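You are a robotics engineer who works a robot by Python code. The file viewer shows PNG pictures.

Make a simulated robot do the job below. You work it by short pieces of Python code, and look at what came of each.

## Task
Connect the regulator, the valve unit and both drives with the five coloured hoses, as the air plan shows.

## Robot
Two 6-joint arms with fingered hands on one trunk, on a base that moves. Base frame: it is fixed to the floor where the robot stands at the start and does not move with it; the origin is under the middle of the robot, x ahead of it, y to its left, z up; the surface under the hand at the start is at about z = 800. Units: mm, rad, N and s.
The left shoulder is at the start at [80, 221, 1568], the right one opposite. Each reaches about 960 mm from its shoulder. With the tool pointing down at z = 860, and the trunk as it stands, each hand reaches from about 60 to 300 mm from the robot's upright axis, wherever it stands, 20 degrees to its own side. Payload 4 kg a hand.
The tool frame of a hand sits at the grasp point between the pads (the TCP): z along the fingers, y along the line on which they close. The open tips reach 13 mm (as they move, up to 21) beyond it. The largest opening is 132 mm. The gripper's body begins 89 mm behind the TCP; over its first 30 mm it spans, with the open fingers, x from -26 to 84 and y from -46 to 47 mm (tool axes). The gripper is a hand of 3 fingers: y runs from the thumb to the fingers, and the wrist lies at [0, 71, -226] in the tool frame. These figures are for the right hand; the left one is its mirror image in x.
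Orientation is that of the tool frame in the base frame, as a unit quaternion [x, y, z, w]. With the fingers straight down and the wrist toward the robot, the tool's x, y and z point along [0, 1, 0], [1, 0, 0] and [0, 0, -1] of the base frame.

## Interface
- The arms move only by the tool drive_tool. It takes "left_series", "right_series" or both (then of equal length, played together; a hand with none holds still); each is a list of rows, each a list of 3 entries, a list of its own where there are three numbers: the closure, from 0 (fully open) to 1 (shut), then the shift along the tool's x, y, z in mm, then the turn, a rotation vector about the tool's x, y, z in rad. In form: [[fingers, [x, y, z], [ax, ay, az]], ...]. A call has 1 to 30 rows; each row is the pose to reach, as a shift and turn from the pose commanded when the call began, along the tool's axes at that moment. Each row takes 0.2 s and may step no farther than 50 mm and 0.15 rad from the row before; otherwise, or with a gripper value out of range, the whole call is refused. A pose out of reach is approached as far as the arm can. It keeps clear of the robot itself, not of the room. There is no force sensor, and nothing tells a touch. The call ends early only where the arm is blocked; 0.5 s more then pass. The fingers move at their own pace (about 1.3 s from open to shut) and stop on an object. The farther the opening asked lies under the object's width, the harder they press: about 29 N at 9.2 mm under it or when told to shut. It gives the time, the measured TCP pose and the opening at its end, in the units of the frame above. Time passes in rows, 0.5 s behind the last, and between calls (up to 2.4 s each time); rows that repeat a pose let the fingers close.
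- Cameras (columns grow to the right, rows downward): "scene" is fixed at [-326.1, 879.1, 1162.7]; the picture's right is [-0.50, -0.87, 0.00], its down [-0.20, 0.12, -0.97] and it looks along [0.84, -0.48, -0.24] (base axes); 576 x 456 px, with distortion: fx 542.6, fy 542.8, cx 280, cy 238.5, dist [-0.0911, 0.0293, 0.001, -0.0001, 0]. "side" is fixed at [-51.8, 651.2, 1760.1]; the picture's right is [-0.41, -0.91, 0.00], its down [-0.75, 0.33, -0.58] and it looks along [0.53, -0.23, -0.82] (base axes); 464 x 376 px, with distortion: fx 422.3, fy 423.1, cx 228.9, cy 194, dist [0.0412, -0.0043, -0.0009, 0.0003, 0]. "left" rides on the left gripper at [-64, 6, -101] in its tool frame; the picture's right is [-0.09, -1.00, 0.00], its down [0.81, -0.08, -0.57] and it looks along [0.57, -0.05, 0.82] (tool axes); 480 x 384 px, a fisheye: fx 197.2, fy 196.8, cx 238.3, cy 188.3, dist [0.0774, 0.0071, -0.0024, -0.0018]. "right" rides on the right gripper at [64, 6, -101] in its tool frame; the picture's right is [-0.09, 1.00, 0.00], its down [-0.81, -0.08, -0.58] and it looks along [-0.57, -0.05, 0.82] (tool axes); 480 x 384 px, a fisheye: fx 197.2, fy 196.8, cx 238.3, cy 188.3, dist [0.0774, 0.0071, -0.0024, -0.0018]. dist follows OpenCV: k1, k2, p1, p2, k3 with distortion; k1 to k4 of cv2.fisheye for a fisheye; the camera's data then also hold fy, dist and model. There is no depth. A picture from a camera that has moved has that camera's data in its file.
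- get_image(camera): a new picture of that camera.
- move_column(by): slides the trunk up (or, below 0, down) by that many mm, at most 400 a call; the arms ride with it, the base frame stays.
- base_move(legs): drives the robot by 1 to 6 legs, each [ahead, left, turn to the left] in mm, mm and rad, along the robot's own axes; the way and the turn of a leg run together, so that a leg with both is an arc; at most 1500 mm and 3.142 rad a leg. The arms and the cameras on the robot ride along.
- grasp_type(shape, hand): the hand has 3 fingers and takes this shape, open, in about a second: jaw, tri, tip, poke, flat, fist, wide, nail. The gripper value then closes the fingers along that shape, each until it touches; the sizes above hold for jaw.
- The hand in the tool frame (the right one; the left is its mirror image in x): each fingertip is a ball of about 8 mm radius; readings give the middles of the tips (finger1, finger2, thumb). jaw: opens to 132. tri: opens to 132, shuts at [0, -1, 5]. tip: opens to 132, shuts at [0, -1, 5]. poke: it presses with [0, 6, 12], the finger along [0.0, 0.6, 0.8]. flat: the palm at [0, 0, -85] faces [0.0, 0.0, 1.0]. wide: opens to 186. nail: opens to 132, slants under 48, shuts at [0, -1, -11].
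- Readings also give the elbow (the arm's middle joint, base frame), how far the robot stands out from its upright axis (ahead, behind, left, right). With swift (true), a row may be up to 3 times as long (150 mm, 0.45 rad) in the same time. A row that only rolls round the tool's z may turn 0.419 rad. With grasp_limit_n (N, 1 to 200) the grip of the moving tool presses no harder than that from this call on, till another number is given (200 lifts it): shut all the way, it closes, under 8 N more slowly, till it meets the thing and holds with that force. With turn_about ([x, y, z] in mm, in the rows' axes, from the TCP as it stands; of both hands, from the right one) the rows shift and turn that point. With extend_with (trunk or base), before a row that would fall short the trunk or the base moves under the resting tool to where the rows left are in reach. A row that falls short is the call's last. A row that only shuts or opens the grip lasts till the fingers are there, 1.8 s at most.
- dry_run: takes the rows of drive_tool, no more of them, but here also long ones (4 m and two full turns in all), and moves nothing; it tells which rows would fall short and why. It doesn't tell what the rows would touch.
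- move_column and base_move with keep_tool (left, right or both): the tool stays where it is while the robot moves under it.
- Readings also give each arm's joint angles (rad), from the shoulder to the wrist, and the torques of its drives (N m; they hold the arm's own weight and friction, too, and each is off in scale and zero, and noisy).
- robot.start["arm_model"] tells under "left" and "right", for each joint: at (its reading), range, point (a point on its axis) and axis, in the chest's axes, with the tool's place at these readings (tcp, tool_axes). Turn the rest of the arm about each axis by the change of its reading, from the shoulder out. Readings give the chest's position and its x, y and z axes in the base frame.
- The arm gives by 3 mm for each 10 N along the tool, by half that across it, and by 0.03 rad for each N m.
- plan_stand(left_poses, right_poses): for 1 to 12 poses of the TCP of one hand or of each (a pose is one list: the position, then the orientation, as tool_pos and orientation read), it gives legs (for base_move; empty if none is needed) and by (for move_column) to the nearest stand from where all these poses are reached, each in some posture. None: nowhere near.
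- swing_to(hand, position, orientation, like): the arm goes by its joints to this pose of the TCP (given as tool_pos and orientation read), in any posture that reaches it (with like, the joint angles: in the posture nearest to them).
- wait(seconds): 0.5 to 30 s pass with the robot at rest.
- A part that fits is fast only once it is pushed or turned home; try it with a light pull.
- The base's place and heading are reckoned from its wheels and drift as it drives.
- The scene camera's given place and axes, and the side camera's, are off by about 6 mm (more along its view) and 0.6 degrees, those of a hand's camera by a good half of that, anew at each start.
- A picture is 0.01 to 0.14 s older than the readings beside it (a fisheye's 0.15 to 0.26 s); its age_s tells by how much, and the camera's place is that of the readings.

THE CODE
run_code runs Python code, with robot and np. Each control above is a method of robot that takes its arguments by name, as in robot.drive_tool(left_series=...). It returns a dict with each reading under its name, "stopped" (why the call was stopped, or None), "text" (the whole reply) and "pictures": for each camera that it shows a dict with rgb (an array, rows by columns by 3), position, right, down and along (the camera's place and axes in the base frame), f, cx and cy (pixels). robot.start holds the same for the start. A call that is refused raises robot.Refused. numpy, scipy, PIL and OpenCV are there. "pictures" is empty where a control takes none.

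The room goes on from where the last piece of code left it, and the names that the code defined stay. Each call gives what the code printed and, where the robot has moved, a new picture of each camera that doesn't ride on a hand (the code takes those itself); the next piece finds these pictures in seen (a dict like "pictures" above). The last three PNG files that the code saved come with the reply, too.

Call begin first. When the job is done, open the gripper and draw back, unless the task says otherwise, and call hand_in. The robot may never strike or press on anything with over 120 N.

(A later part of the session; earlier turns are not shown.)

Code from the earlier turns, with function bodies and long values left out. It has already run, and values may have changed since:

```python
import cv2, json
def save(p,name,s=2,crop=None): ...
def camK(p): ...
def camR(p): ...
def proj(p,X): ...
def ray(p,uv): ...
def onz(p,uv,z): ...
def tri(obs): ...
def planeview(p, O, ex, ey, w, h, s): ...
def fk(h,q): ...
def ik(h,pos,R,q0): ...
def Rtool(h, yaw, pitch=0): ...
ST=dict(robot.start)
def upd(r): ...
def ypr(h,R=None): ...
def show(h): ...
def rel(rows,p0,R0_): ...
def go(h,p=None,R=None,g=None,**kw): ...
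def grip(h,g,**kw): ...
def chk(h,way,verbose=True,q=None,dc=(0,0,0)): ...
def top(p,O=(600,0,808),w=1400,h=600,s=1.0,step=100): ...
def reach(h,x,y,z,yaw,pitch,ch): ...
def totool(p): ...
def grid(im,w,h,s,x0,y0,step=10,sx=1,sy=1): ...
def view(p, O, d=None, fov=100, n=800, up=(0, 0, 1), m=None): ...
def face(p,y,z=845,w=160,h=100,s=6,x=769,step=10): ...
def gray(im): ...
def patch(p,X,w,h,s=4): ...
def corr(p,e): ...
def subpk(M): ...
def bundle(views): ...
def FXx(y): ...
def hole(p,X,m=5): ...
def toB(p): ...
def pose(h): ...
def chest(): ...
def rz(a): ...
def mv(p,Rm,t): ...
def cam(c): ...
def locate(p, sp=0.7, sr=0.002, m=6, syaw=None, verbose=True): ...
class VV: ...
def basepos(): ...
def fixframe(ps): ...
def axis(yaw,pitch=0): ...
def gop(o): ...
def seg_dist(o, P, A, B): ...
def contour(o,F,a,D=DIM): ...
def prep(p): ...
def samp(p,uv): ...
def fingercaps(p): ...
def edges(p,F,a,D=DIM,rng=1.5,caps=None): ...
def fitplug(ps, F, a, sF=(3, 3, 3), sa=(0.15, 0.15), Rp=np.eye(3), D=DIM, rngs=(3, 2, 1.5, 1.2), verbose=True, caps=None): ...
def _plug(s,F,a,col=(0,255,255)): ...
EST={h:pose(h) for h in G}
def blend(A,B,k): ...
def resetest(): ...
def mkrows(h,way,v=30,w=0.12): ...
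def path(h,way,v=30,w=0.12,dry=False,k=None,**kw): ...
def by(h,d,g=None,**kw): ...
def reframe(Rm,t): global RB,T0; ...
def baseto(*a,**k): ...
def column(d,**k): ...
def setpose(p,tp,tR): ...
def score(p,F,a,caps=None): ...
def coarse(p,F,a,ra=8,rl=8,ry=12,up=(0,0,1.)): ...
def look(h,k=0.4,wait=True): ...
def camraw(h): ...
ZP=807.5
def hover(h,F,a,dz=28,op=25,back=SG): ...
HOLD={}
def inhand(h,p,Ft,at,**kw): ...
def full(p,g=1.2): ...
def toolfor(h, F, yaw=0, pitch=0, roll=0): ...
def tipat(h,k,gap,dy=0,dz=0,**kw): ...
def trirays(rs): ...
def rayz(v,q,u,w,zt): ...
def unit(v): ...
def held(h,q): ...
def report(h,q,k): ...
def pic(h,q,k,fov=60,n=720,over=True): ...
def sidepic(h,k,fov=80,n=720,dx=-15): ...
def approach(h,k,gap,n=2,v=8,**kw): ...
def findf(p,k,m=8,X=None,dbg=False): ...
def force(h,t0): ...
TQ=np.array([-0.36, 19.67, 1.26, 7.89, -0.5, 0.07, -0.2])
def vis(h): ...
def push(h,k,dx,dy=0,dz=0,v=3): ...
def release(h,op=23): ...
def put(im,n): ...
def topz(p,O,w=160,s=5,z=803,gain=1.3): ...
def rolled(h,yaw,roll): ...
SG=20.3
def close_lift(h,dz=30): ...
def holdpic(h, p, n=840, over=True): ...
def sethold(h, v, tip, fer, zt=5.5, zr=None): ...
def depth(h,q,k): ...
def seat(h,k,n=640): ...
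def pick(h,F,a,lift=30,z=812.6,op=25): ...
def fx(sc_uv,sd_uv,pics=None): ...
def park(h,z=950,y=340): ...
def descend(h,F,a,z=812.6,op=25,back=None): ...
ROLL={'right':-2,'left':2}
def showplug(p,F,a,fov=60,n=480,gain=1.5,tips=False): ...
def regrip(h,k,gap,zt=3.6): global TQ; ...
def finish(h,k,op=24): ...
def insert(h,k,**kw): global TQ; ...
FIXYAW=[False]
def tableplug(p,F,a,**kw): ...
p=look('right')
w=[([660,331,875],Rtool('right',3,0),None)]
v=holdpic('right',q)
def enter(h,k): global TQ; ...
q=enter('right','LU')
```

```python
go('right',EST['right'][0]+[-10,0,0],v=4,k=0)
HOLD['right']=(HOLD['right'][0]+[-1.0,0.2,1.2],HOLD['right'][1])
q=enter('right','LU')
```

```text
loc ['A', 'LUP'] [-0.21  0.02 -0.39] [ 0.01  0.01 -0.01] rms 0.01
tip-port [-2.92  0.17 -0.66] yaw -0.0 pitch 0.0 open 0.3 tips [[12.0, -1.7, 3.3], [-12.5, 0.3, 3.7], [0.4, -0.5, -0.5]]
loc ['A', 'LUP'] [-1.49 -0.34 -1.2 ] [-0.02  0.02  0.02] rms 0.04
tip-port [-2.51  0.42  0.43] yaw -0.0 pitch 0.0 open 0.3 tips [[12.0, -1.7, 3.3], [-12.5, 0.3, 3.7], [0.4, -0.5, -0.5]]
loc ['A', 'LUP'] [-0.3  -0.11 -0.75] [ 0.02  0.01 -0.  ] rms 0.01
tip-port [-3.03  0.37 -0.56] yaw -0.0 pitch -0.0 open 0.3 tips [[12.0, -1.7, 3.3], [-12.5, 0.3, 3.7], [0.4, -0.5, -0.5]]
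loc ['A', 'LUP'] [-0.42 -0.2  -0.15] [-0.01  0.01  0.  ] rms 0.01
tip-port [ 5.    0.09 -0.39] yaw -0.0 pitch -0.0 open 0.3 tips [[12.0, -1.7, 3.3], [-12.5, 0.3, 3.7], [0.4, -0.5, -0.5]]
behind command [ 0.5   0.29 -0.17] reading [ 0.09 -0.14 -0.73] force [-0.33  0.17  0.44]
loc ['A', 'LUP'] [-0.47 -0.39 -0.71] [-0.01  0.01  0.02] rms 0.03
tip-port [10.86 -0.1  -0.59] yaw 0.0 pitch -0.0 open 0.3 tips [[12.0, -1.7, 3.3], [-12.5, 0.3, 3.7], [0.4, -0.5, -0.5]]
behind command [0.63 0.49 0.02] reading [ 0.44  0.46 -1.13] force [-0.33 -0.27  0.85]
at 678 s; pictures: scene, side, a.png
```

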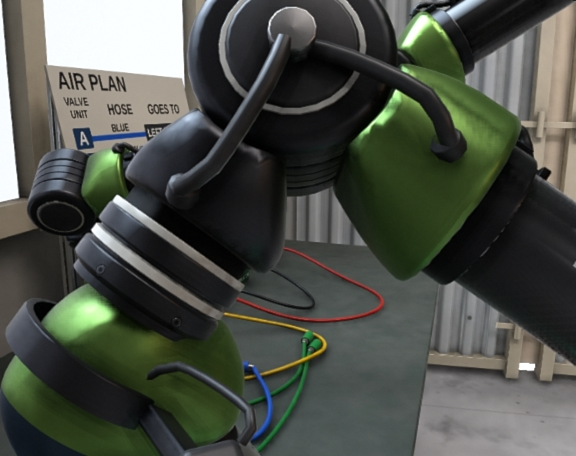

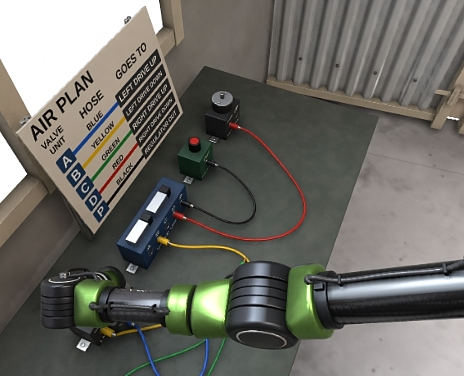

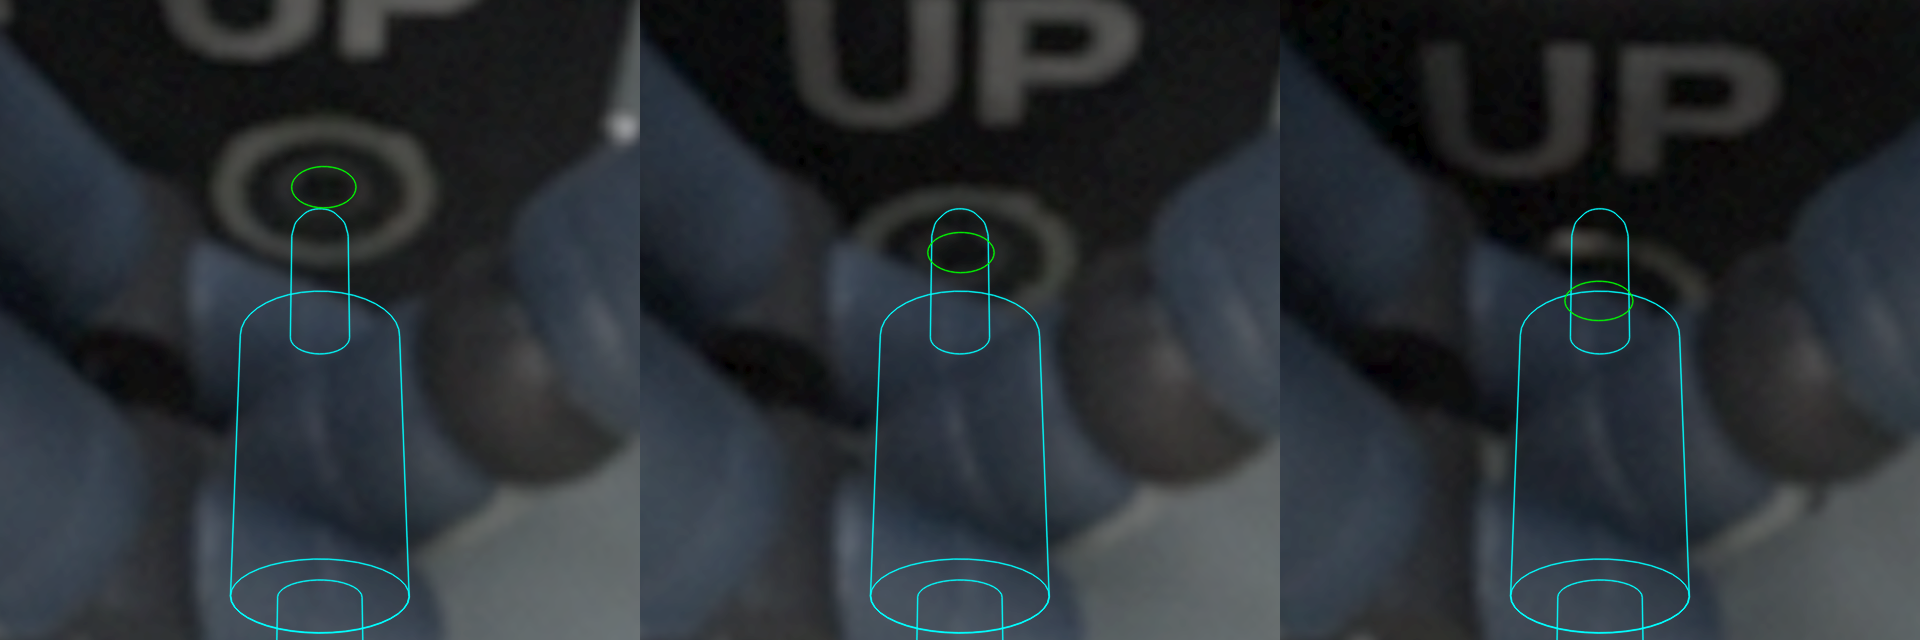

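```python
path('right',[(EST['right'][0]+[-25,0,25],None,None),([650,300,900],Rtool('right',5),0.4)],v=12)
p=look('right');put(np.hstack([topz(p,(640,290),300,3,806,1.4),cv2.resize(full(p),(1125,900))]),'a.png')
```

```text
at 681 s; pictures: scene, side, a.png
```

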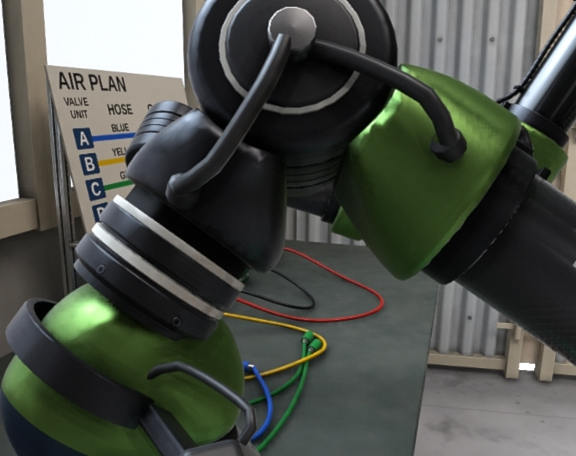

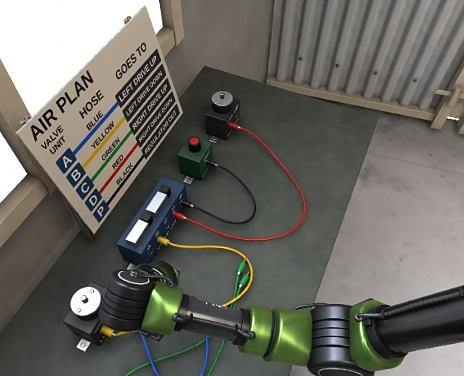

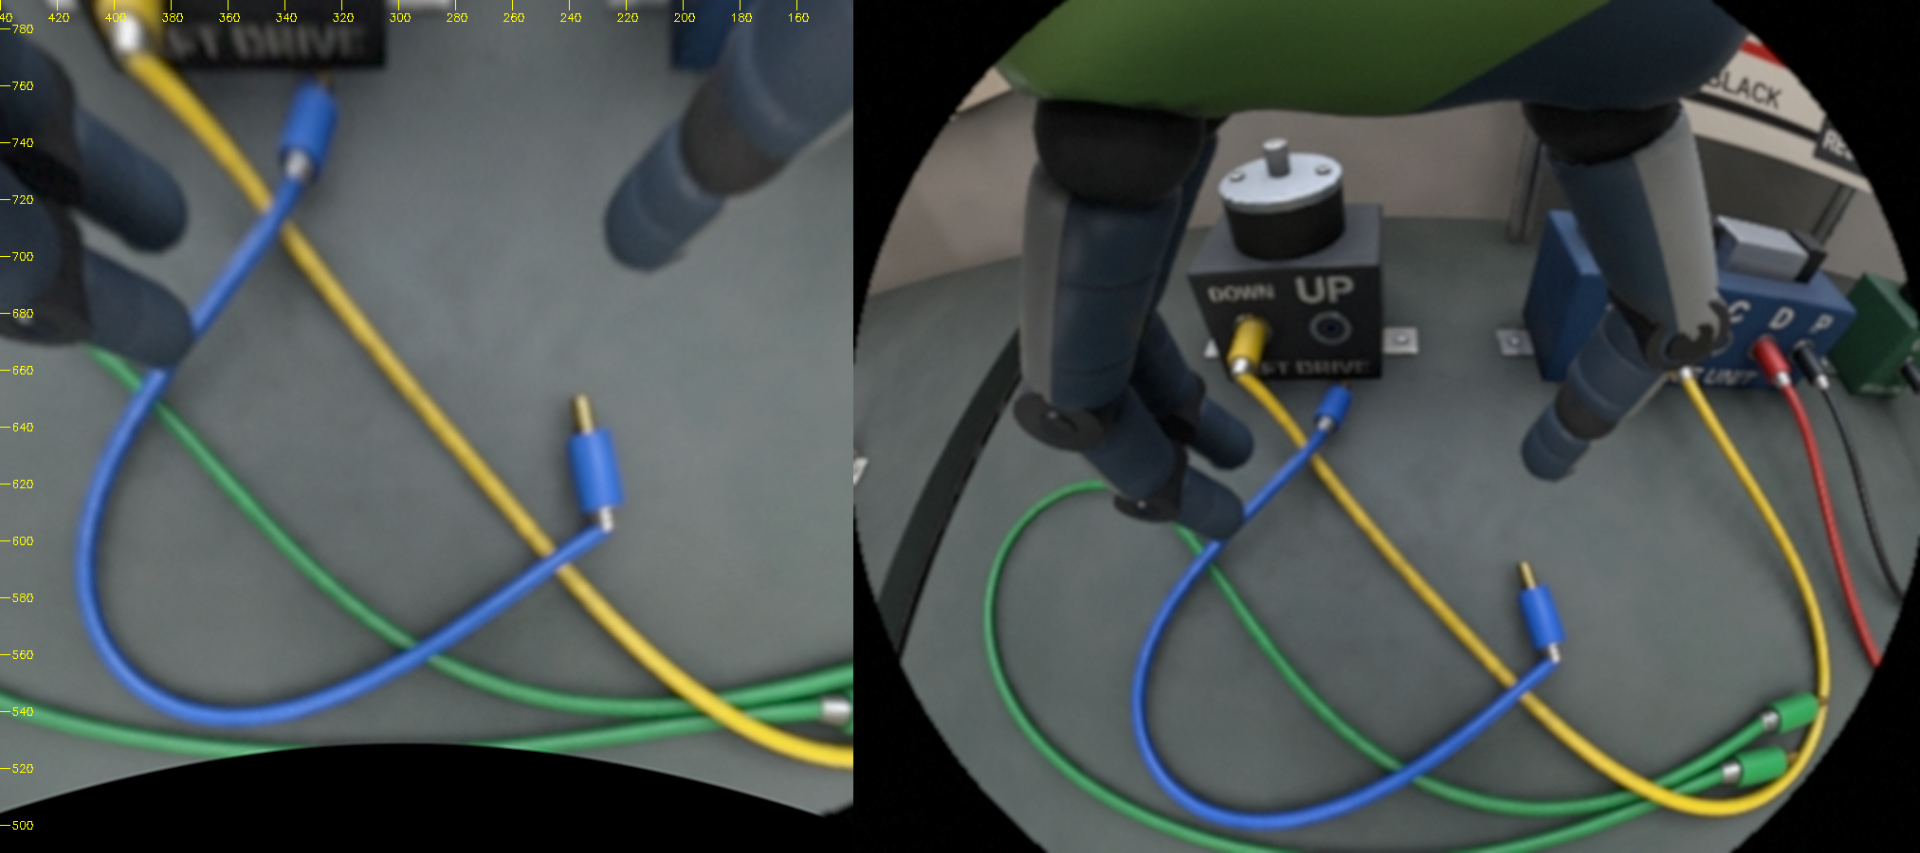

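```python
p,F,a=hover('right',np.array([637,233.5,ZP]),axis(9),dz=35,op=24)
put(showplug(p,F,a,70,700),'b.png')
FIXYAW[0]=True
v=pick('right',F,axis(0.5*(9+np.degrees(np.arctan2(a[1],a[0])))),lift=30,op=24,z=812.0)
FIXYAW[0]=False
```

```text
right worst 0.0 margin 0.18 q [-0.16  0.25  0.    1.52 -0.71 -1.73 -1.69]
plug F [637.36 232.79 807.48] yaw 9.8 pitch -0.1 n 54 med 0.24
right worst 0.0 margin 0.31 q [-0.16  0.25  0.    1.49 -0.7  -1.7  -1.68]
plug F [636.95 232.83 807.48] yaw 9.4 pitch -0.1 n 53 med 0.34
plug F [634.86 232.4  807.46] yaw 9.4 pitch -0.1 n 38 med 0.2
right t 686.3 pos [617.07 231.35 816.7 ] ypr [ 9.5 -0.2 -1.8] open 25.3 q [-0.18  0.24  0.    1.44 -0.73 -1.66 -1.64]
in tool [-18.13  -0.43   7.08] [-1. -0. -0.] tips [[12.3, 18.8, 3.7], [-11.6, 20.5, 4.7], [0.4, -21.3, 3.3]]
plug F [634.56 232.85 807.46] yaw 9.4 pitch -0.0 n 47 med 0.29
in tool [-19.03   0.38   8.97]
plug F [635.26 232.75 807.42] yaw 9.5 pitch -0.1 n 43 med 0.27
in tool [-19.83   0.27  10.19]
open 0.0 tips [[10.9, 4.5, 3.0], [-11.4, 2.2, 4.0], [0.3, 0.1, 1.5]]
at 692 s; pictures: scene, side, b.png, a.png
```

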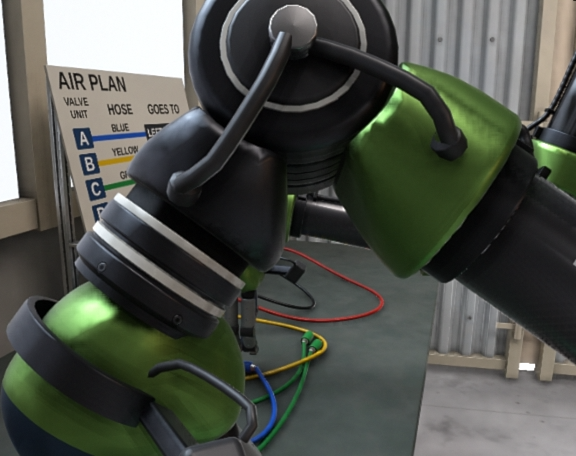

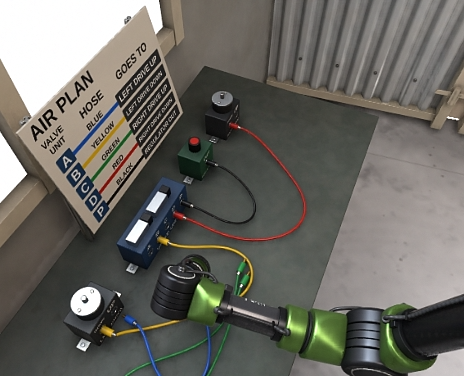

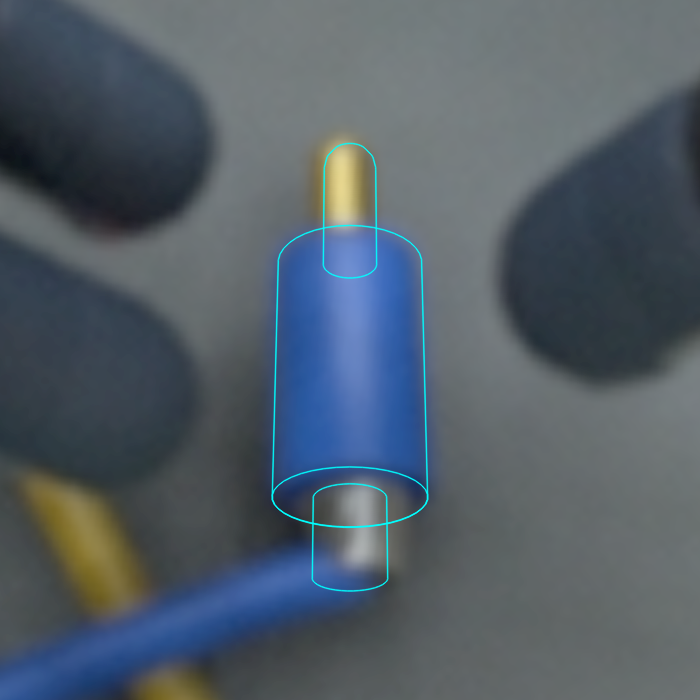

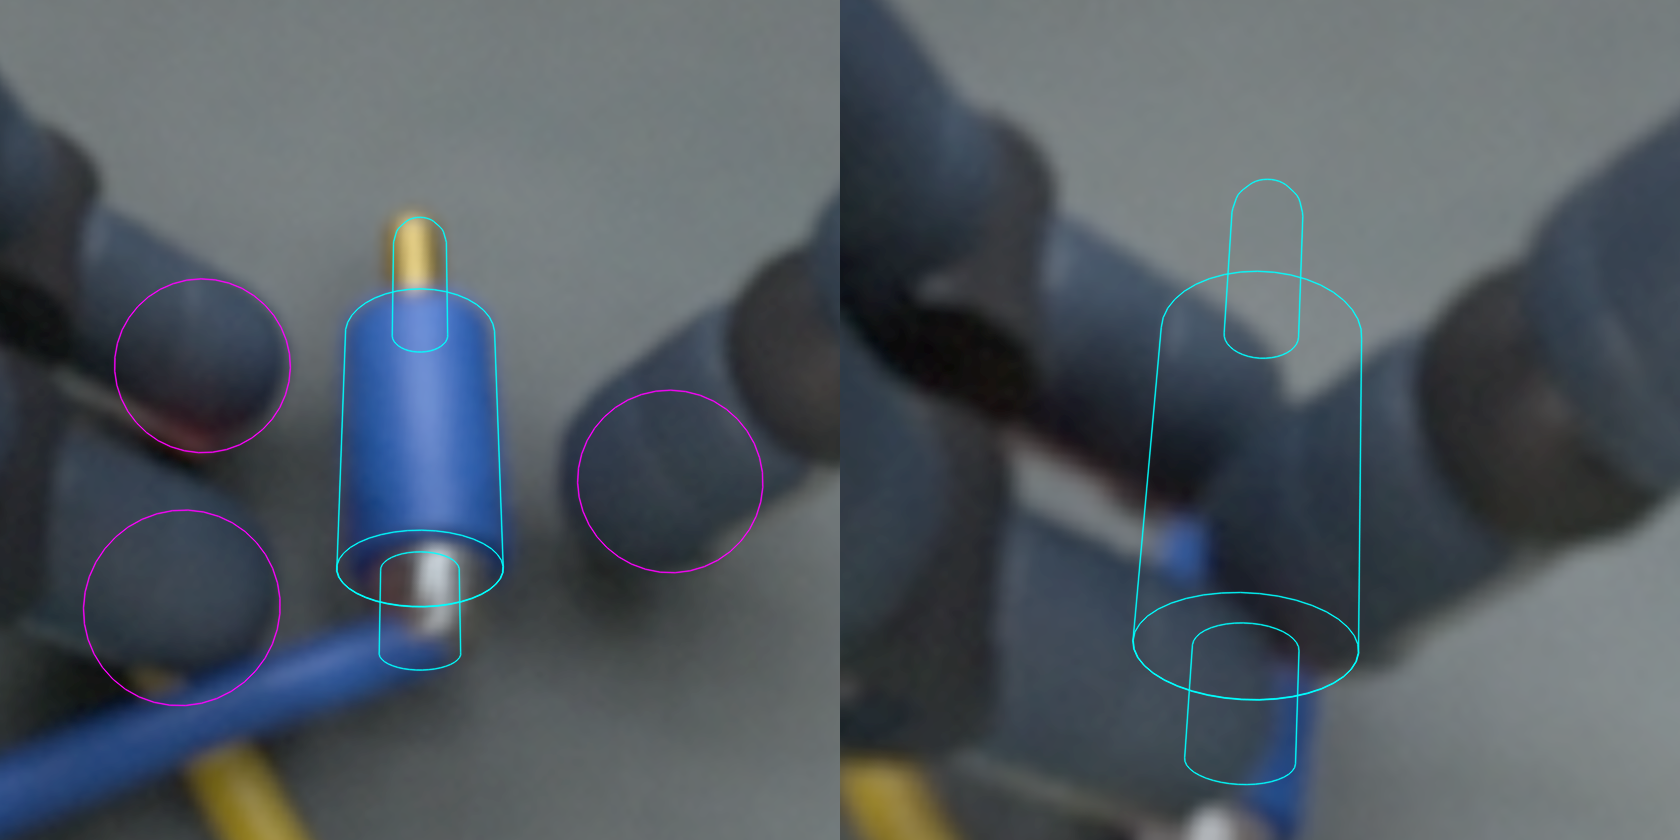

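```python
go('right',[615,225,865],Rtool('right',5),0.45);grip('right',0.45)
p=look('right');put(topz(p,(620,235),200,4,806,1.4),'a.png')
```

```text
at 693 s; pictures: scene, side, a.png
```

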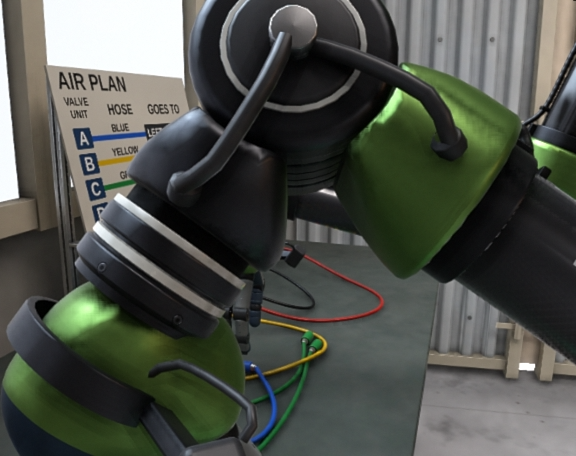

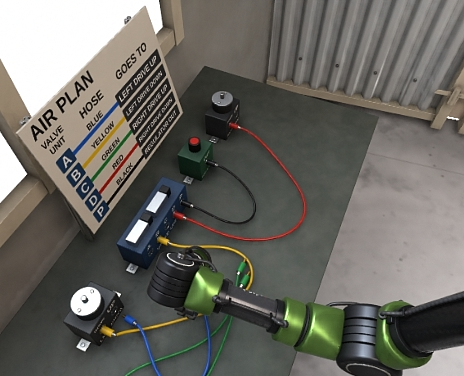

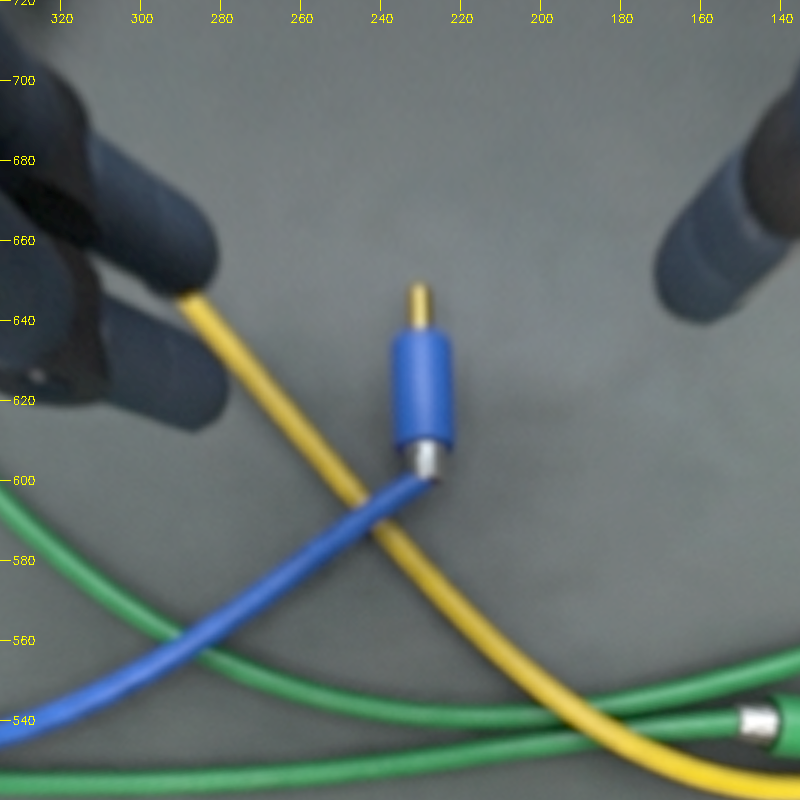

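```python
def descend(h,F,a,z=812.3,op=25,back=None):
    yaw=np.degrees(np.arctan2(a[1],a[0]));P=F-SG*a
    path(h,[([P[0],P[1],828],rolled(h,yaw,ROLL[h]),gop(op)),([P[0],P[1],z],None,None)],v=6,k=0)
    cmd=EST[h];p=look(h,0.7);EST[h]=(np.r_[EST[h][0][:2],cmd[0][2]],cmd[1])
    F2,a2=tableplug(p,F,a,ra=3,rl=3,ry=4);show(h)
    print('in tool',p['tR'].T@(F2-p['tp']),p['tR'].T@a2,'tips',p['tips'].tolist())
    return p,F2,a2
def pick(h,F,a,lift=30,z=812.3,op=24):
    s=-1 if h=='right' else 1
    p,F,a=hover(h,F,a,dz=24,op=op)
    p,F,a=descend(h,F,a,z=z,op=op)
    for i in range(2):
        Ft=p['tR'].T@(F-p['tp'])
        if (abs(s*Ft[0]-SG)<1.1 and abs(Ft[1])<1.5) or Ft[2]>8: break
        d=p['tR']@np.array([Ft[0]-s*SG,Ft[1],0]);d[2]=0
        path(h,[(EST[h][0]+[0,0,2.5],None,None),(EST[h][0]+d+[0,0,2.5],None,None),(EST[h][0]+d,None,None)],v=4,k=0)
        cmd=EST[h];p=look(h,0.7);EST[h]=cmd;F,a=tableplug(p,F,a,ra=3,rl=3,ry=4)
        print('in tool',p['tR'].T@(F-p['tp']))
    i1=showplug(p,F,a,80,840,tips=True);Ft=p['tR'].T@(F-p['tp'])
    if abs(s*Ft[0]-SG)<1.8 and abs(Ft[1])<2 and Ft[2]<8:
        p=close_lift(h,lift);v=holdpic(h,p);put(np.hstack([i1,v.im]),'a.png');return v
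    put(i1,'a.png');print('NOT CLOSED')
park('right')
baseto(60,20)
w=[([600,230,890],Rtool('left',-3),0.5)]
if chk('left',w)[0]<2: path('left',w)
upd(robot.wait(seconds=0.7));fixframe([cam('left')])
FIXYAW[0]=True
v=pick('left',np.array([636,230,ZP]),axis(2),op=21)
FIXYAW[0]=False
```

```text
right worst 0.0 margin 0.12 q [ 0.25 -0.17  0.    2.33 -0.33 -1.54 -2.71]
base (array([62.55, 13.85]), np.float64(0.0007683155226673177)) 698.1
left worst 0.0 margin 0.11 q [-0.16  0.24  0.    1.66 -0.73 -1.89 -1.71]
loc ['A', 'LUP', 'LDRIVE'] [-1.38  1.03  0.33] [-0.01 -0.03  0.2 ] rms 0.02
frame shift [-0.88 -0.01] 0.14787724759906137 3
left worst 0.0 margin 0.15 q [-0.16  0.28  0.    1.43 -0.7  -1.81 -1.51]
plug F [631.25 229.5  806.96] yaw 2.0 pitch -2.1 n 39 med 0.26
plug F [631.03 229.75 806.24] yaw 2.0 pitch -2.7 n 45 med 0.27
left t 705.0 pos [612.12 229.71 814.  ] ypr [1.95 0.1  2.17] open 21.0 q [-0.18  0.27  0.    1.39 -0.73 -1.78 -1.47]
in tool [19.59  0.81  7.31] [1.   0.   0.05] tips [[-12.1, 17.9, 5.3], [12.2, 19.1, 4.9], [0.6, -19.1, 3.4]]
open 10.9 tips [[-11.5, 12.0, 5.5], [11.9, 14.1, 4.9], [0.1, -11.1, 2.5]]
at 708 s; pictures: scene, side, a.png
```

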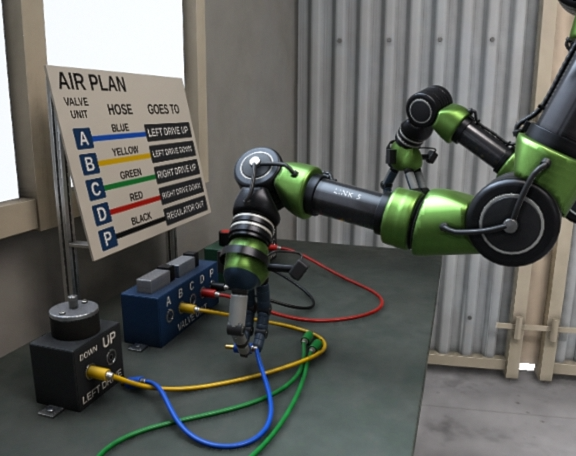

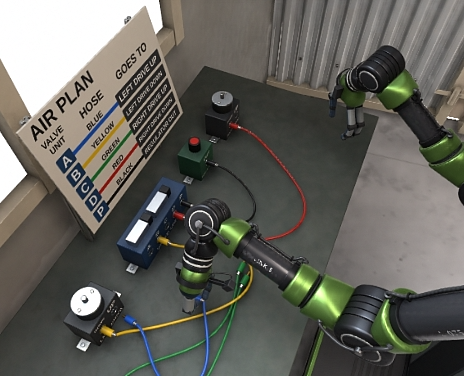

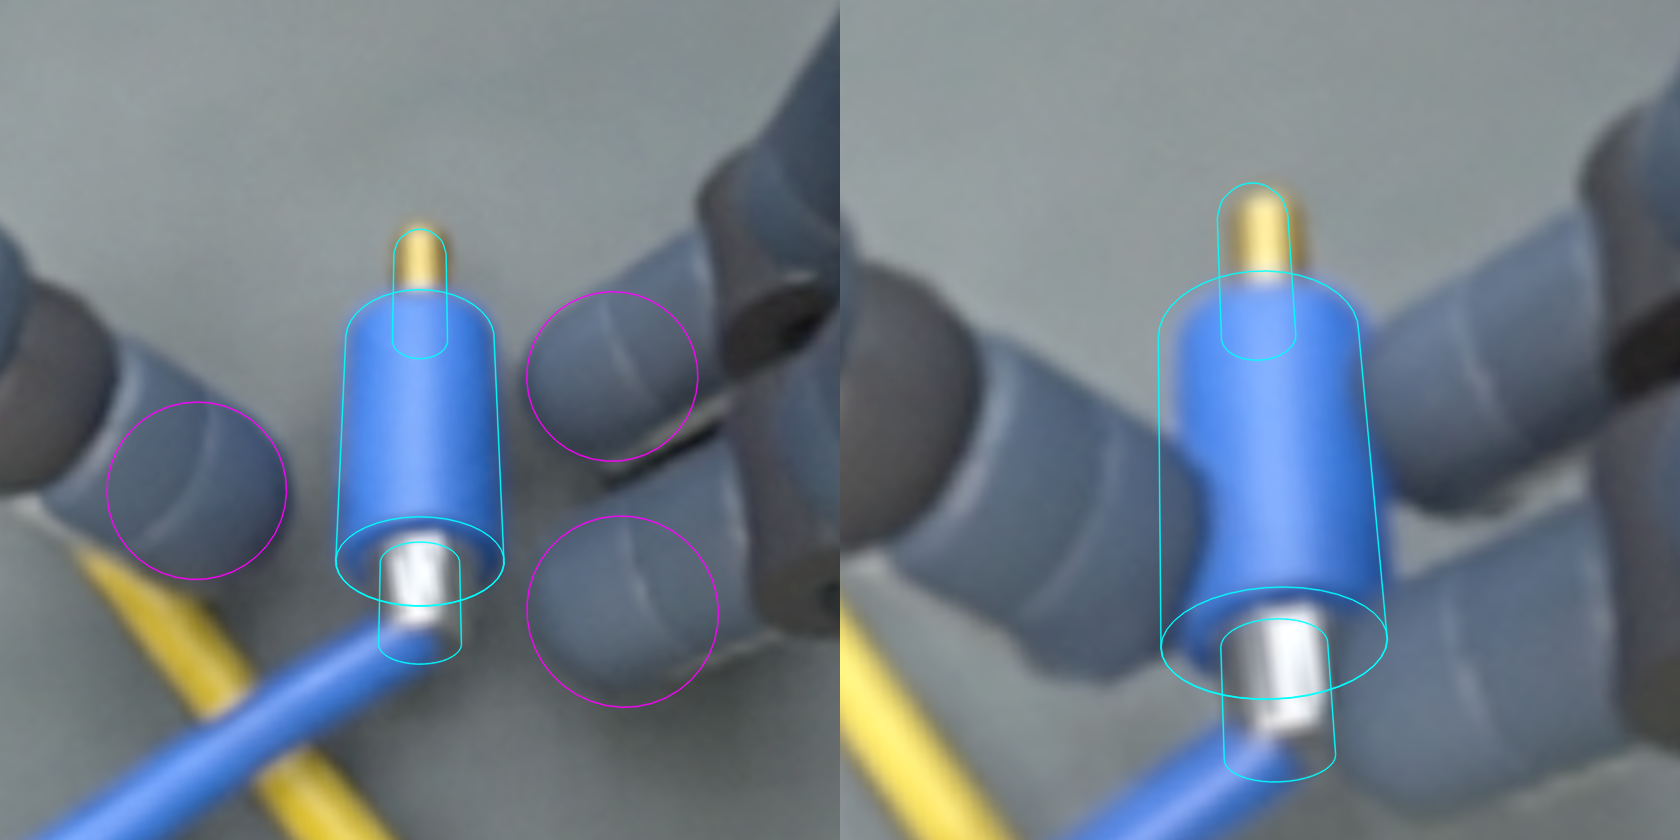

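```python
sethold('left',v,(1268-840,186),(1282-840,733),7.0,5.0);HOLD['left']=(HOLD['left'][0]+[-0.5,0,0],HOLD['left'][1])
path('left',[([660,195,860],Rtool('left',0),None)],v=15)
q=approach('left','A',14,n=1,v=12)
v=holdpic('left',q);put(np.hstack([v.im,holdpic('left',q,over=False).im]),'a.png');put(full(q),'b.png')
```

```text
hold [20.74  0.82  6.5 ] [0.999, -0.024, 0.042] length 50.0
loc ['A', 'B', 'D', 'P', 'LDOWN', 'LUP', 'LEFT', 'LDRIVE'] [-0.26  0.4   0.61] [-0.01 -0.01 -0.21] rms 0.13
tip-port [-14.33  -0.28   1.04] yaw -0.3 pitch 0.0 open 10.9 tips [[-11.5, 12.0, 5.5], [11.9, 14.1, 4.9], [0.1, -11.1, 2.5]]
at 712 s; pictures: scene, side, a.png, b.png
```

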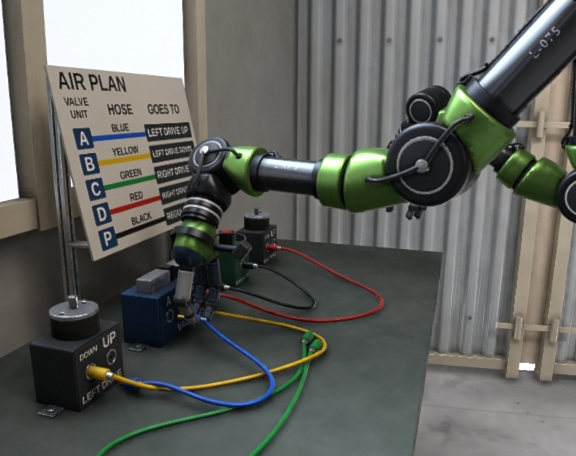

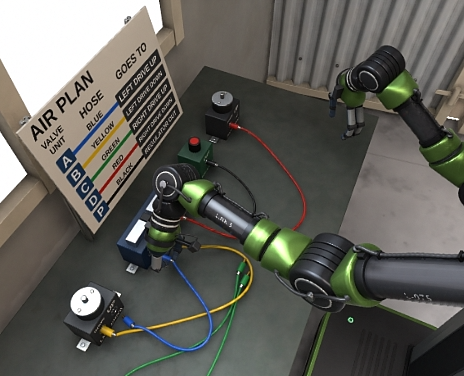

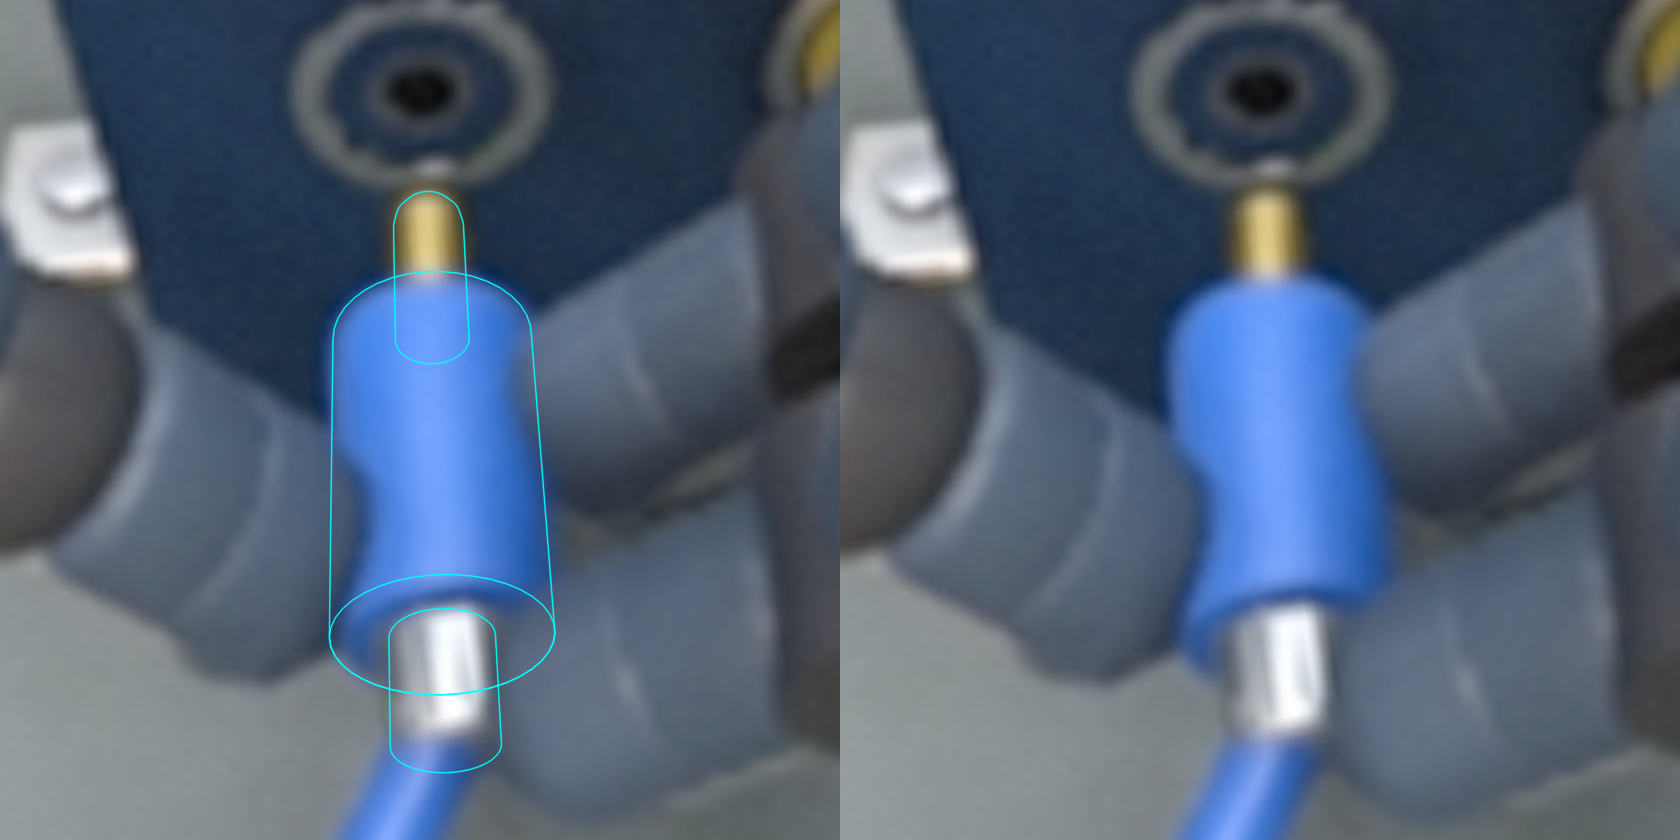

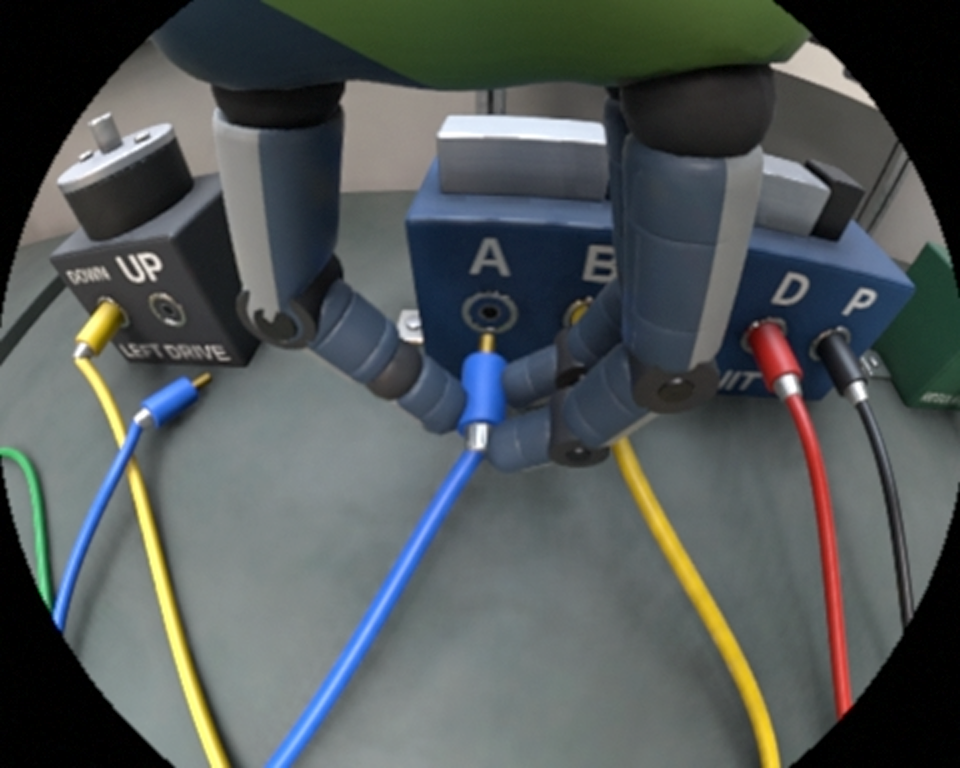

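```python
ok=insert('left','A')
if ok: release('left',21);put(seat('left','A'),'b.png')
```

```text
loc ['A', 'D', 'P', 'LDOWN', 'LUP', 'LDRIVE'] [-0.22  0.48 -0.63] [-0.03  0.03  0.04] rms 0.11
tip-port [-3.38  0.45 -1.16] yaw 0.1 pitch -0.1 open 10.9 tips [[-11.5, 12.0, 5.5], [11.9, 14.1, 4.9], [0.1, -11.1, 2.5]]
loc ['A', 'D', 'P', 'LDOWN', 'LUP', 'LDRIVE'] [0.33 0.16 0.38] [-0.03  0.01  0.03] rms 0.11
tip-port [-2.41  0.24  0.18] yaw 0.1 pitch -0.0 open 10.9 tips [[-11.5, 12.0, 5.5], [11.9, 14.1, 4.9], [0.1, -11.1, 2.5]]
loc ['A', 'D', 'P', 'UNIT', 'LDOWN', 'LUP', 'LDRIVE'] [-0.77  0.34  0.13] [ 0.01  0.02 -0.06] rms 0.11
tip-port [4.55 0.28 0.14] yaw 0.0 pitch -0.1 open 10.9 tips [[-11.5, 12.0, 5.5], [11.9, 14.1, 4.9], [0.1, -11.1, 2.5]]
behind command [ 0.95 -0.07  0.03] reading [ 0.81 -0.06  0.56] force [2.97 0.98 1.18]
loc ['A', 'D', 'P', 'UNIT', 'LUP', 'LDRIVE'] [-0.   -0.15  0.55] [-0.03 -0.01 -0.03] rms 0.06
tip-port [ 9.3   0.12 -0.1 ] yaw 0.1 pitch -0.3 open 10.9 tips [[-11.5, 12.0, 5.5], [11.9, 14.1, 4.9], [0.1, -11.1, 2.5]]
behind command [3.18 0.13 0.13] reading [ 2.63 -0.14  1.16] force [7.52 1.07 0.85]
loc ['A', 'D', 'P', 'UNIT', 'LUP'] [ 0.03 -0.08 -0.52] [-0.    0.   -0.05] rms 0.05
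tip-port [10.63  0.14 -0.05] yaw 0.1 pitch -0.5 open 10.9 tips [[-11.5, 12.0, 5.5], [11.9, 14.1, 4.9], [0.1, -11.1, 2.5]]
behind command [ 4.82  0.1  -0.06] reading [ 4.43 -0.17 -1.54] force [11.98  1.25  1.49]
loc ['A', 'D', 'P', 'UNIT', 'LUP'] [-0.33  0.07  0.16] [-0.    0.01 -0.1 ] rms 0.05
tip-port [14.26  0.28 -0.12] yaw 0.0 pitch -0.3 open 10.9 tips [[-11.5, 12.0, 5.5], [11.9, 14.1, 4.9], [0.1, -11.1, 2.5]]
behind command [ 4.21 -0.08  0.11] reading [3.79 0.01 0.36] force [10.89  1.89  0.94]
loc ['A', 'D', 'P', 'UNIT', 'LUP'] [-0.21  0.04  0.18] [-0.01 -0.01 -0.06] rms 0.06
tip-port [15.53  0.28 -0.08] yaw 0.0 pitch -0.5 open 10.9 tips [[-11.5, 12.0, 5.5], [11.9, 14.1, 4.9], [0.1, -11.1, 2.5]]
behind command [ 5.91 -0.07 -0.05] reading [ 6.08  0.1  -0.04] force [15.01  1.17 -1.09]
--- pull
loc ['A', 'D', 'P', 'UNIT', 'LUP'] [ 0.21 -0.43  0.37] [-0.04 -0.01 -0.05] rms 0.06
tip-port [14.73  0.12  1.01] yaw 0.1 pitch 0.2 open 10.8 tips [[-11.5, 12.0, 5.5], [11.9, 14.1, 4.9], [0.1, -11.1, 2.5]]
behind command [-2.67  0.14 -0.68] reading [-2.33 -0.67 -0.24] force [-7.65 -1.64  3.29]
HOME 15.5 PULLED 14.7 with -7.6 N
open 20.5 [[-12.3, 19.6, 5.4], [12.2, 19.4, 4.1], [0.9, -19.6, 4.9]]
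loc ['A', 'P', 'LDOWN', 'LUP', 'LEFT', 'LDRIVE'] [0.29 0.3  0.1 ] [-0.    0.01 -0.03] rms 0.09
at 730 s; pictures: scene, side, a.png, b.png
```

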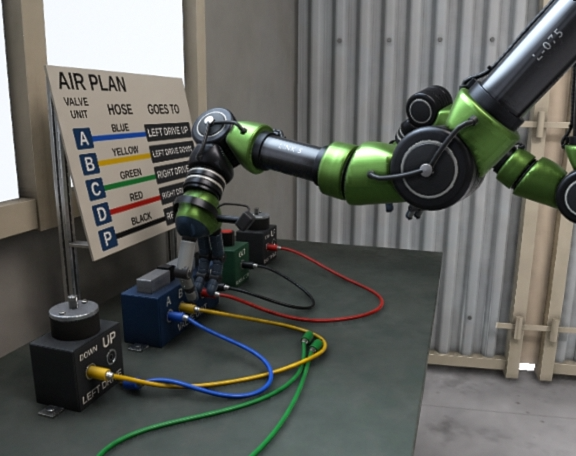

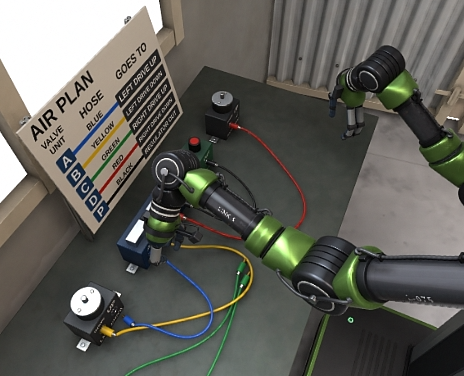

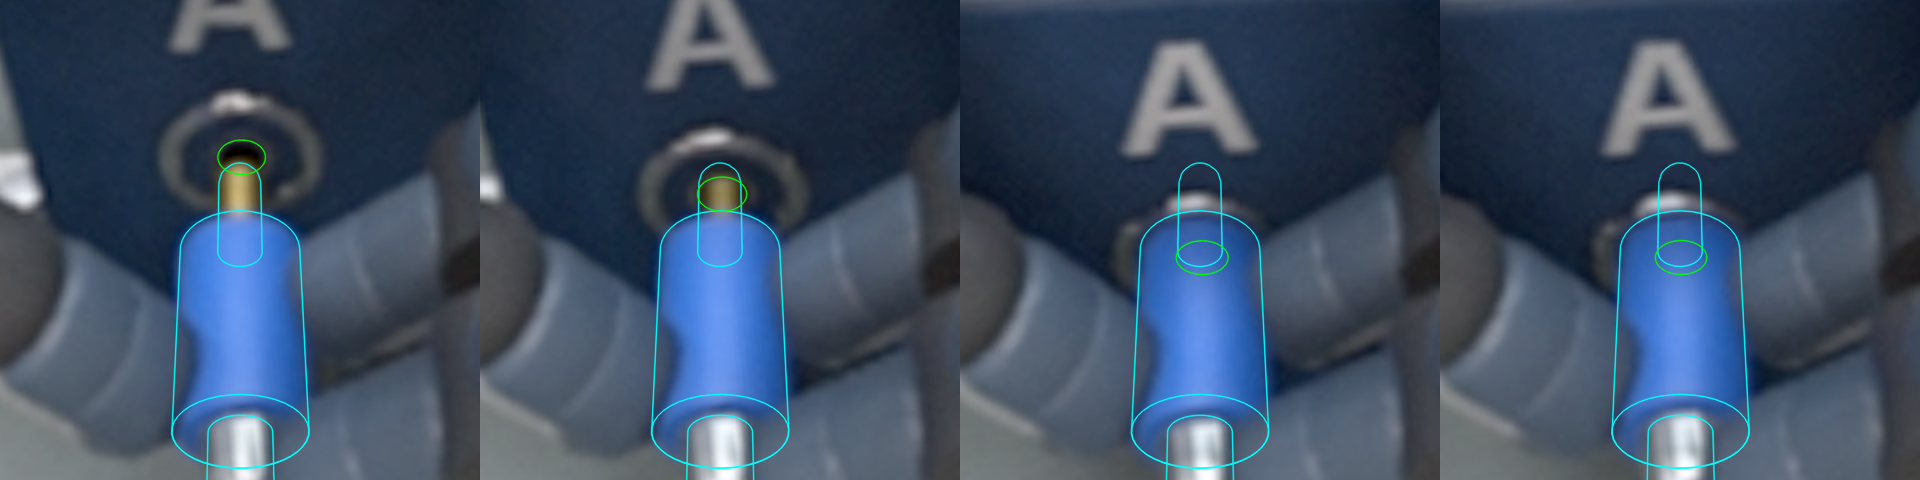

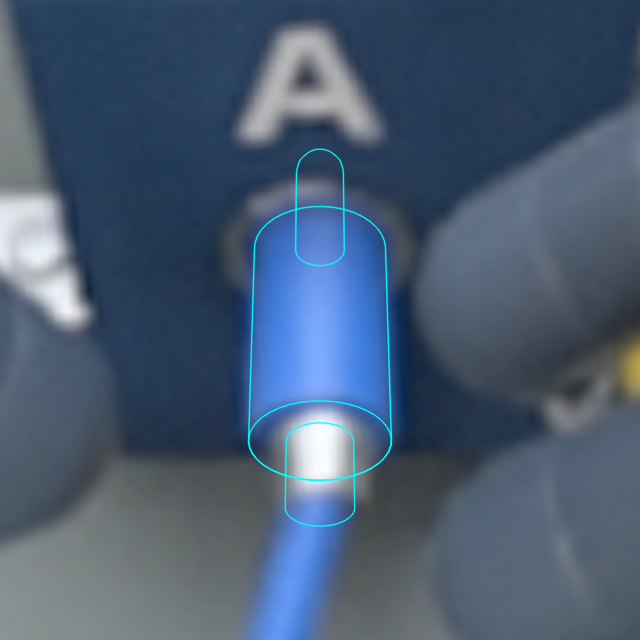

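```python
path('left',[([670,190,910],Rtool('left',-10),0.5)])
baseto(60,130)
go('left',[670,330,890],Rtool('left',-5),0.45);upd(robot.wait(seconds=0.7));fixframe([cam('left')])
p1=locate(look('left'))
go('left',[660,300,880],Rtool('left',-60,10),0.45);p2=locate(look('left'))
va=VV(p1,(735,320,815),130,900,(1,0,0),1.5);vb=VV(p2,(735,320,815),130,900,(0,0,1),1.5)
put(np.hstack([va.im,vb.im]),'a.png');put(topz(p1,(680,310),240,3.5,806,1.4),'b.png')
```

```text
base (array([ 61.17, 134.23]), np.float64(-0.003650739617942156)) 732.7
loc ['B', 'C', 'LDOWN', 'LUP', 'LDRIVE'] [-1.    0.19  0.14] [-0. -0. -0.] rms 0.03
frame shift [-1.01  0.23] -0.0031393217933295544 5
loc ['B', 'C', 'LDOWN', 'LUP', 'LDRIVE'] [-0.18  0.24 -0.19] [-0.02  0.01  0.02] rms 0.03
loc ['A', 'B', 'C', 'LDOWN', 'LDRIVE'] [0.6  0.78 0.48] [-0.05 -0.08  0.19] rms 0.09
at 738 s; pictures: scene, side, a.png, b.png
```

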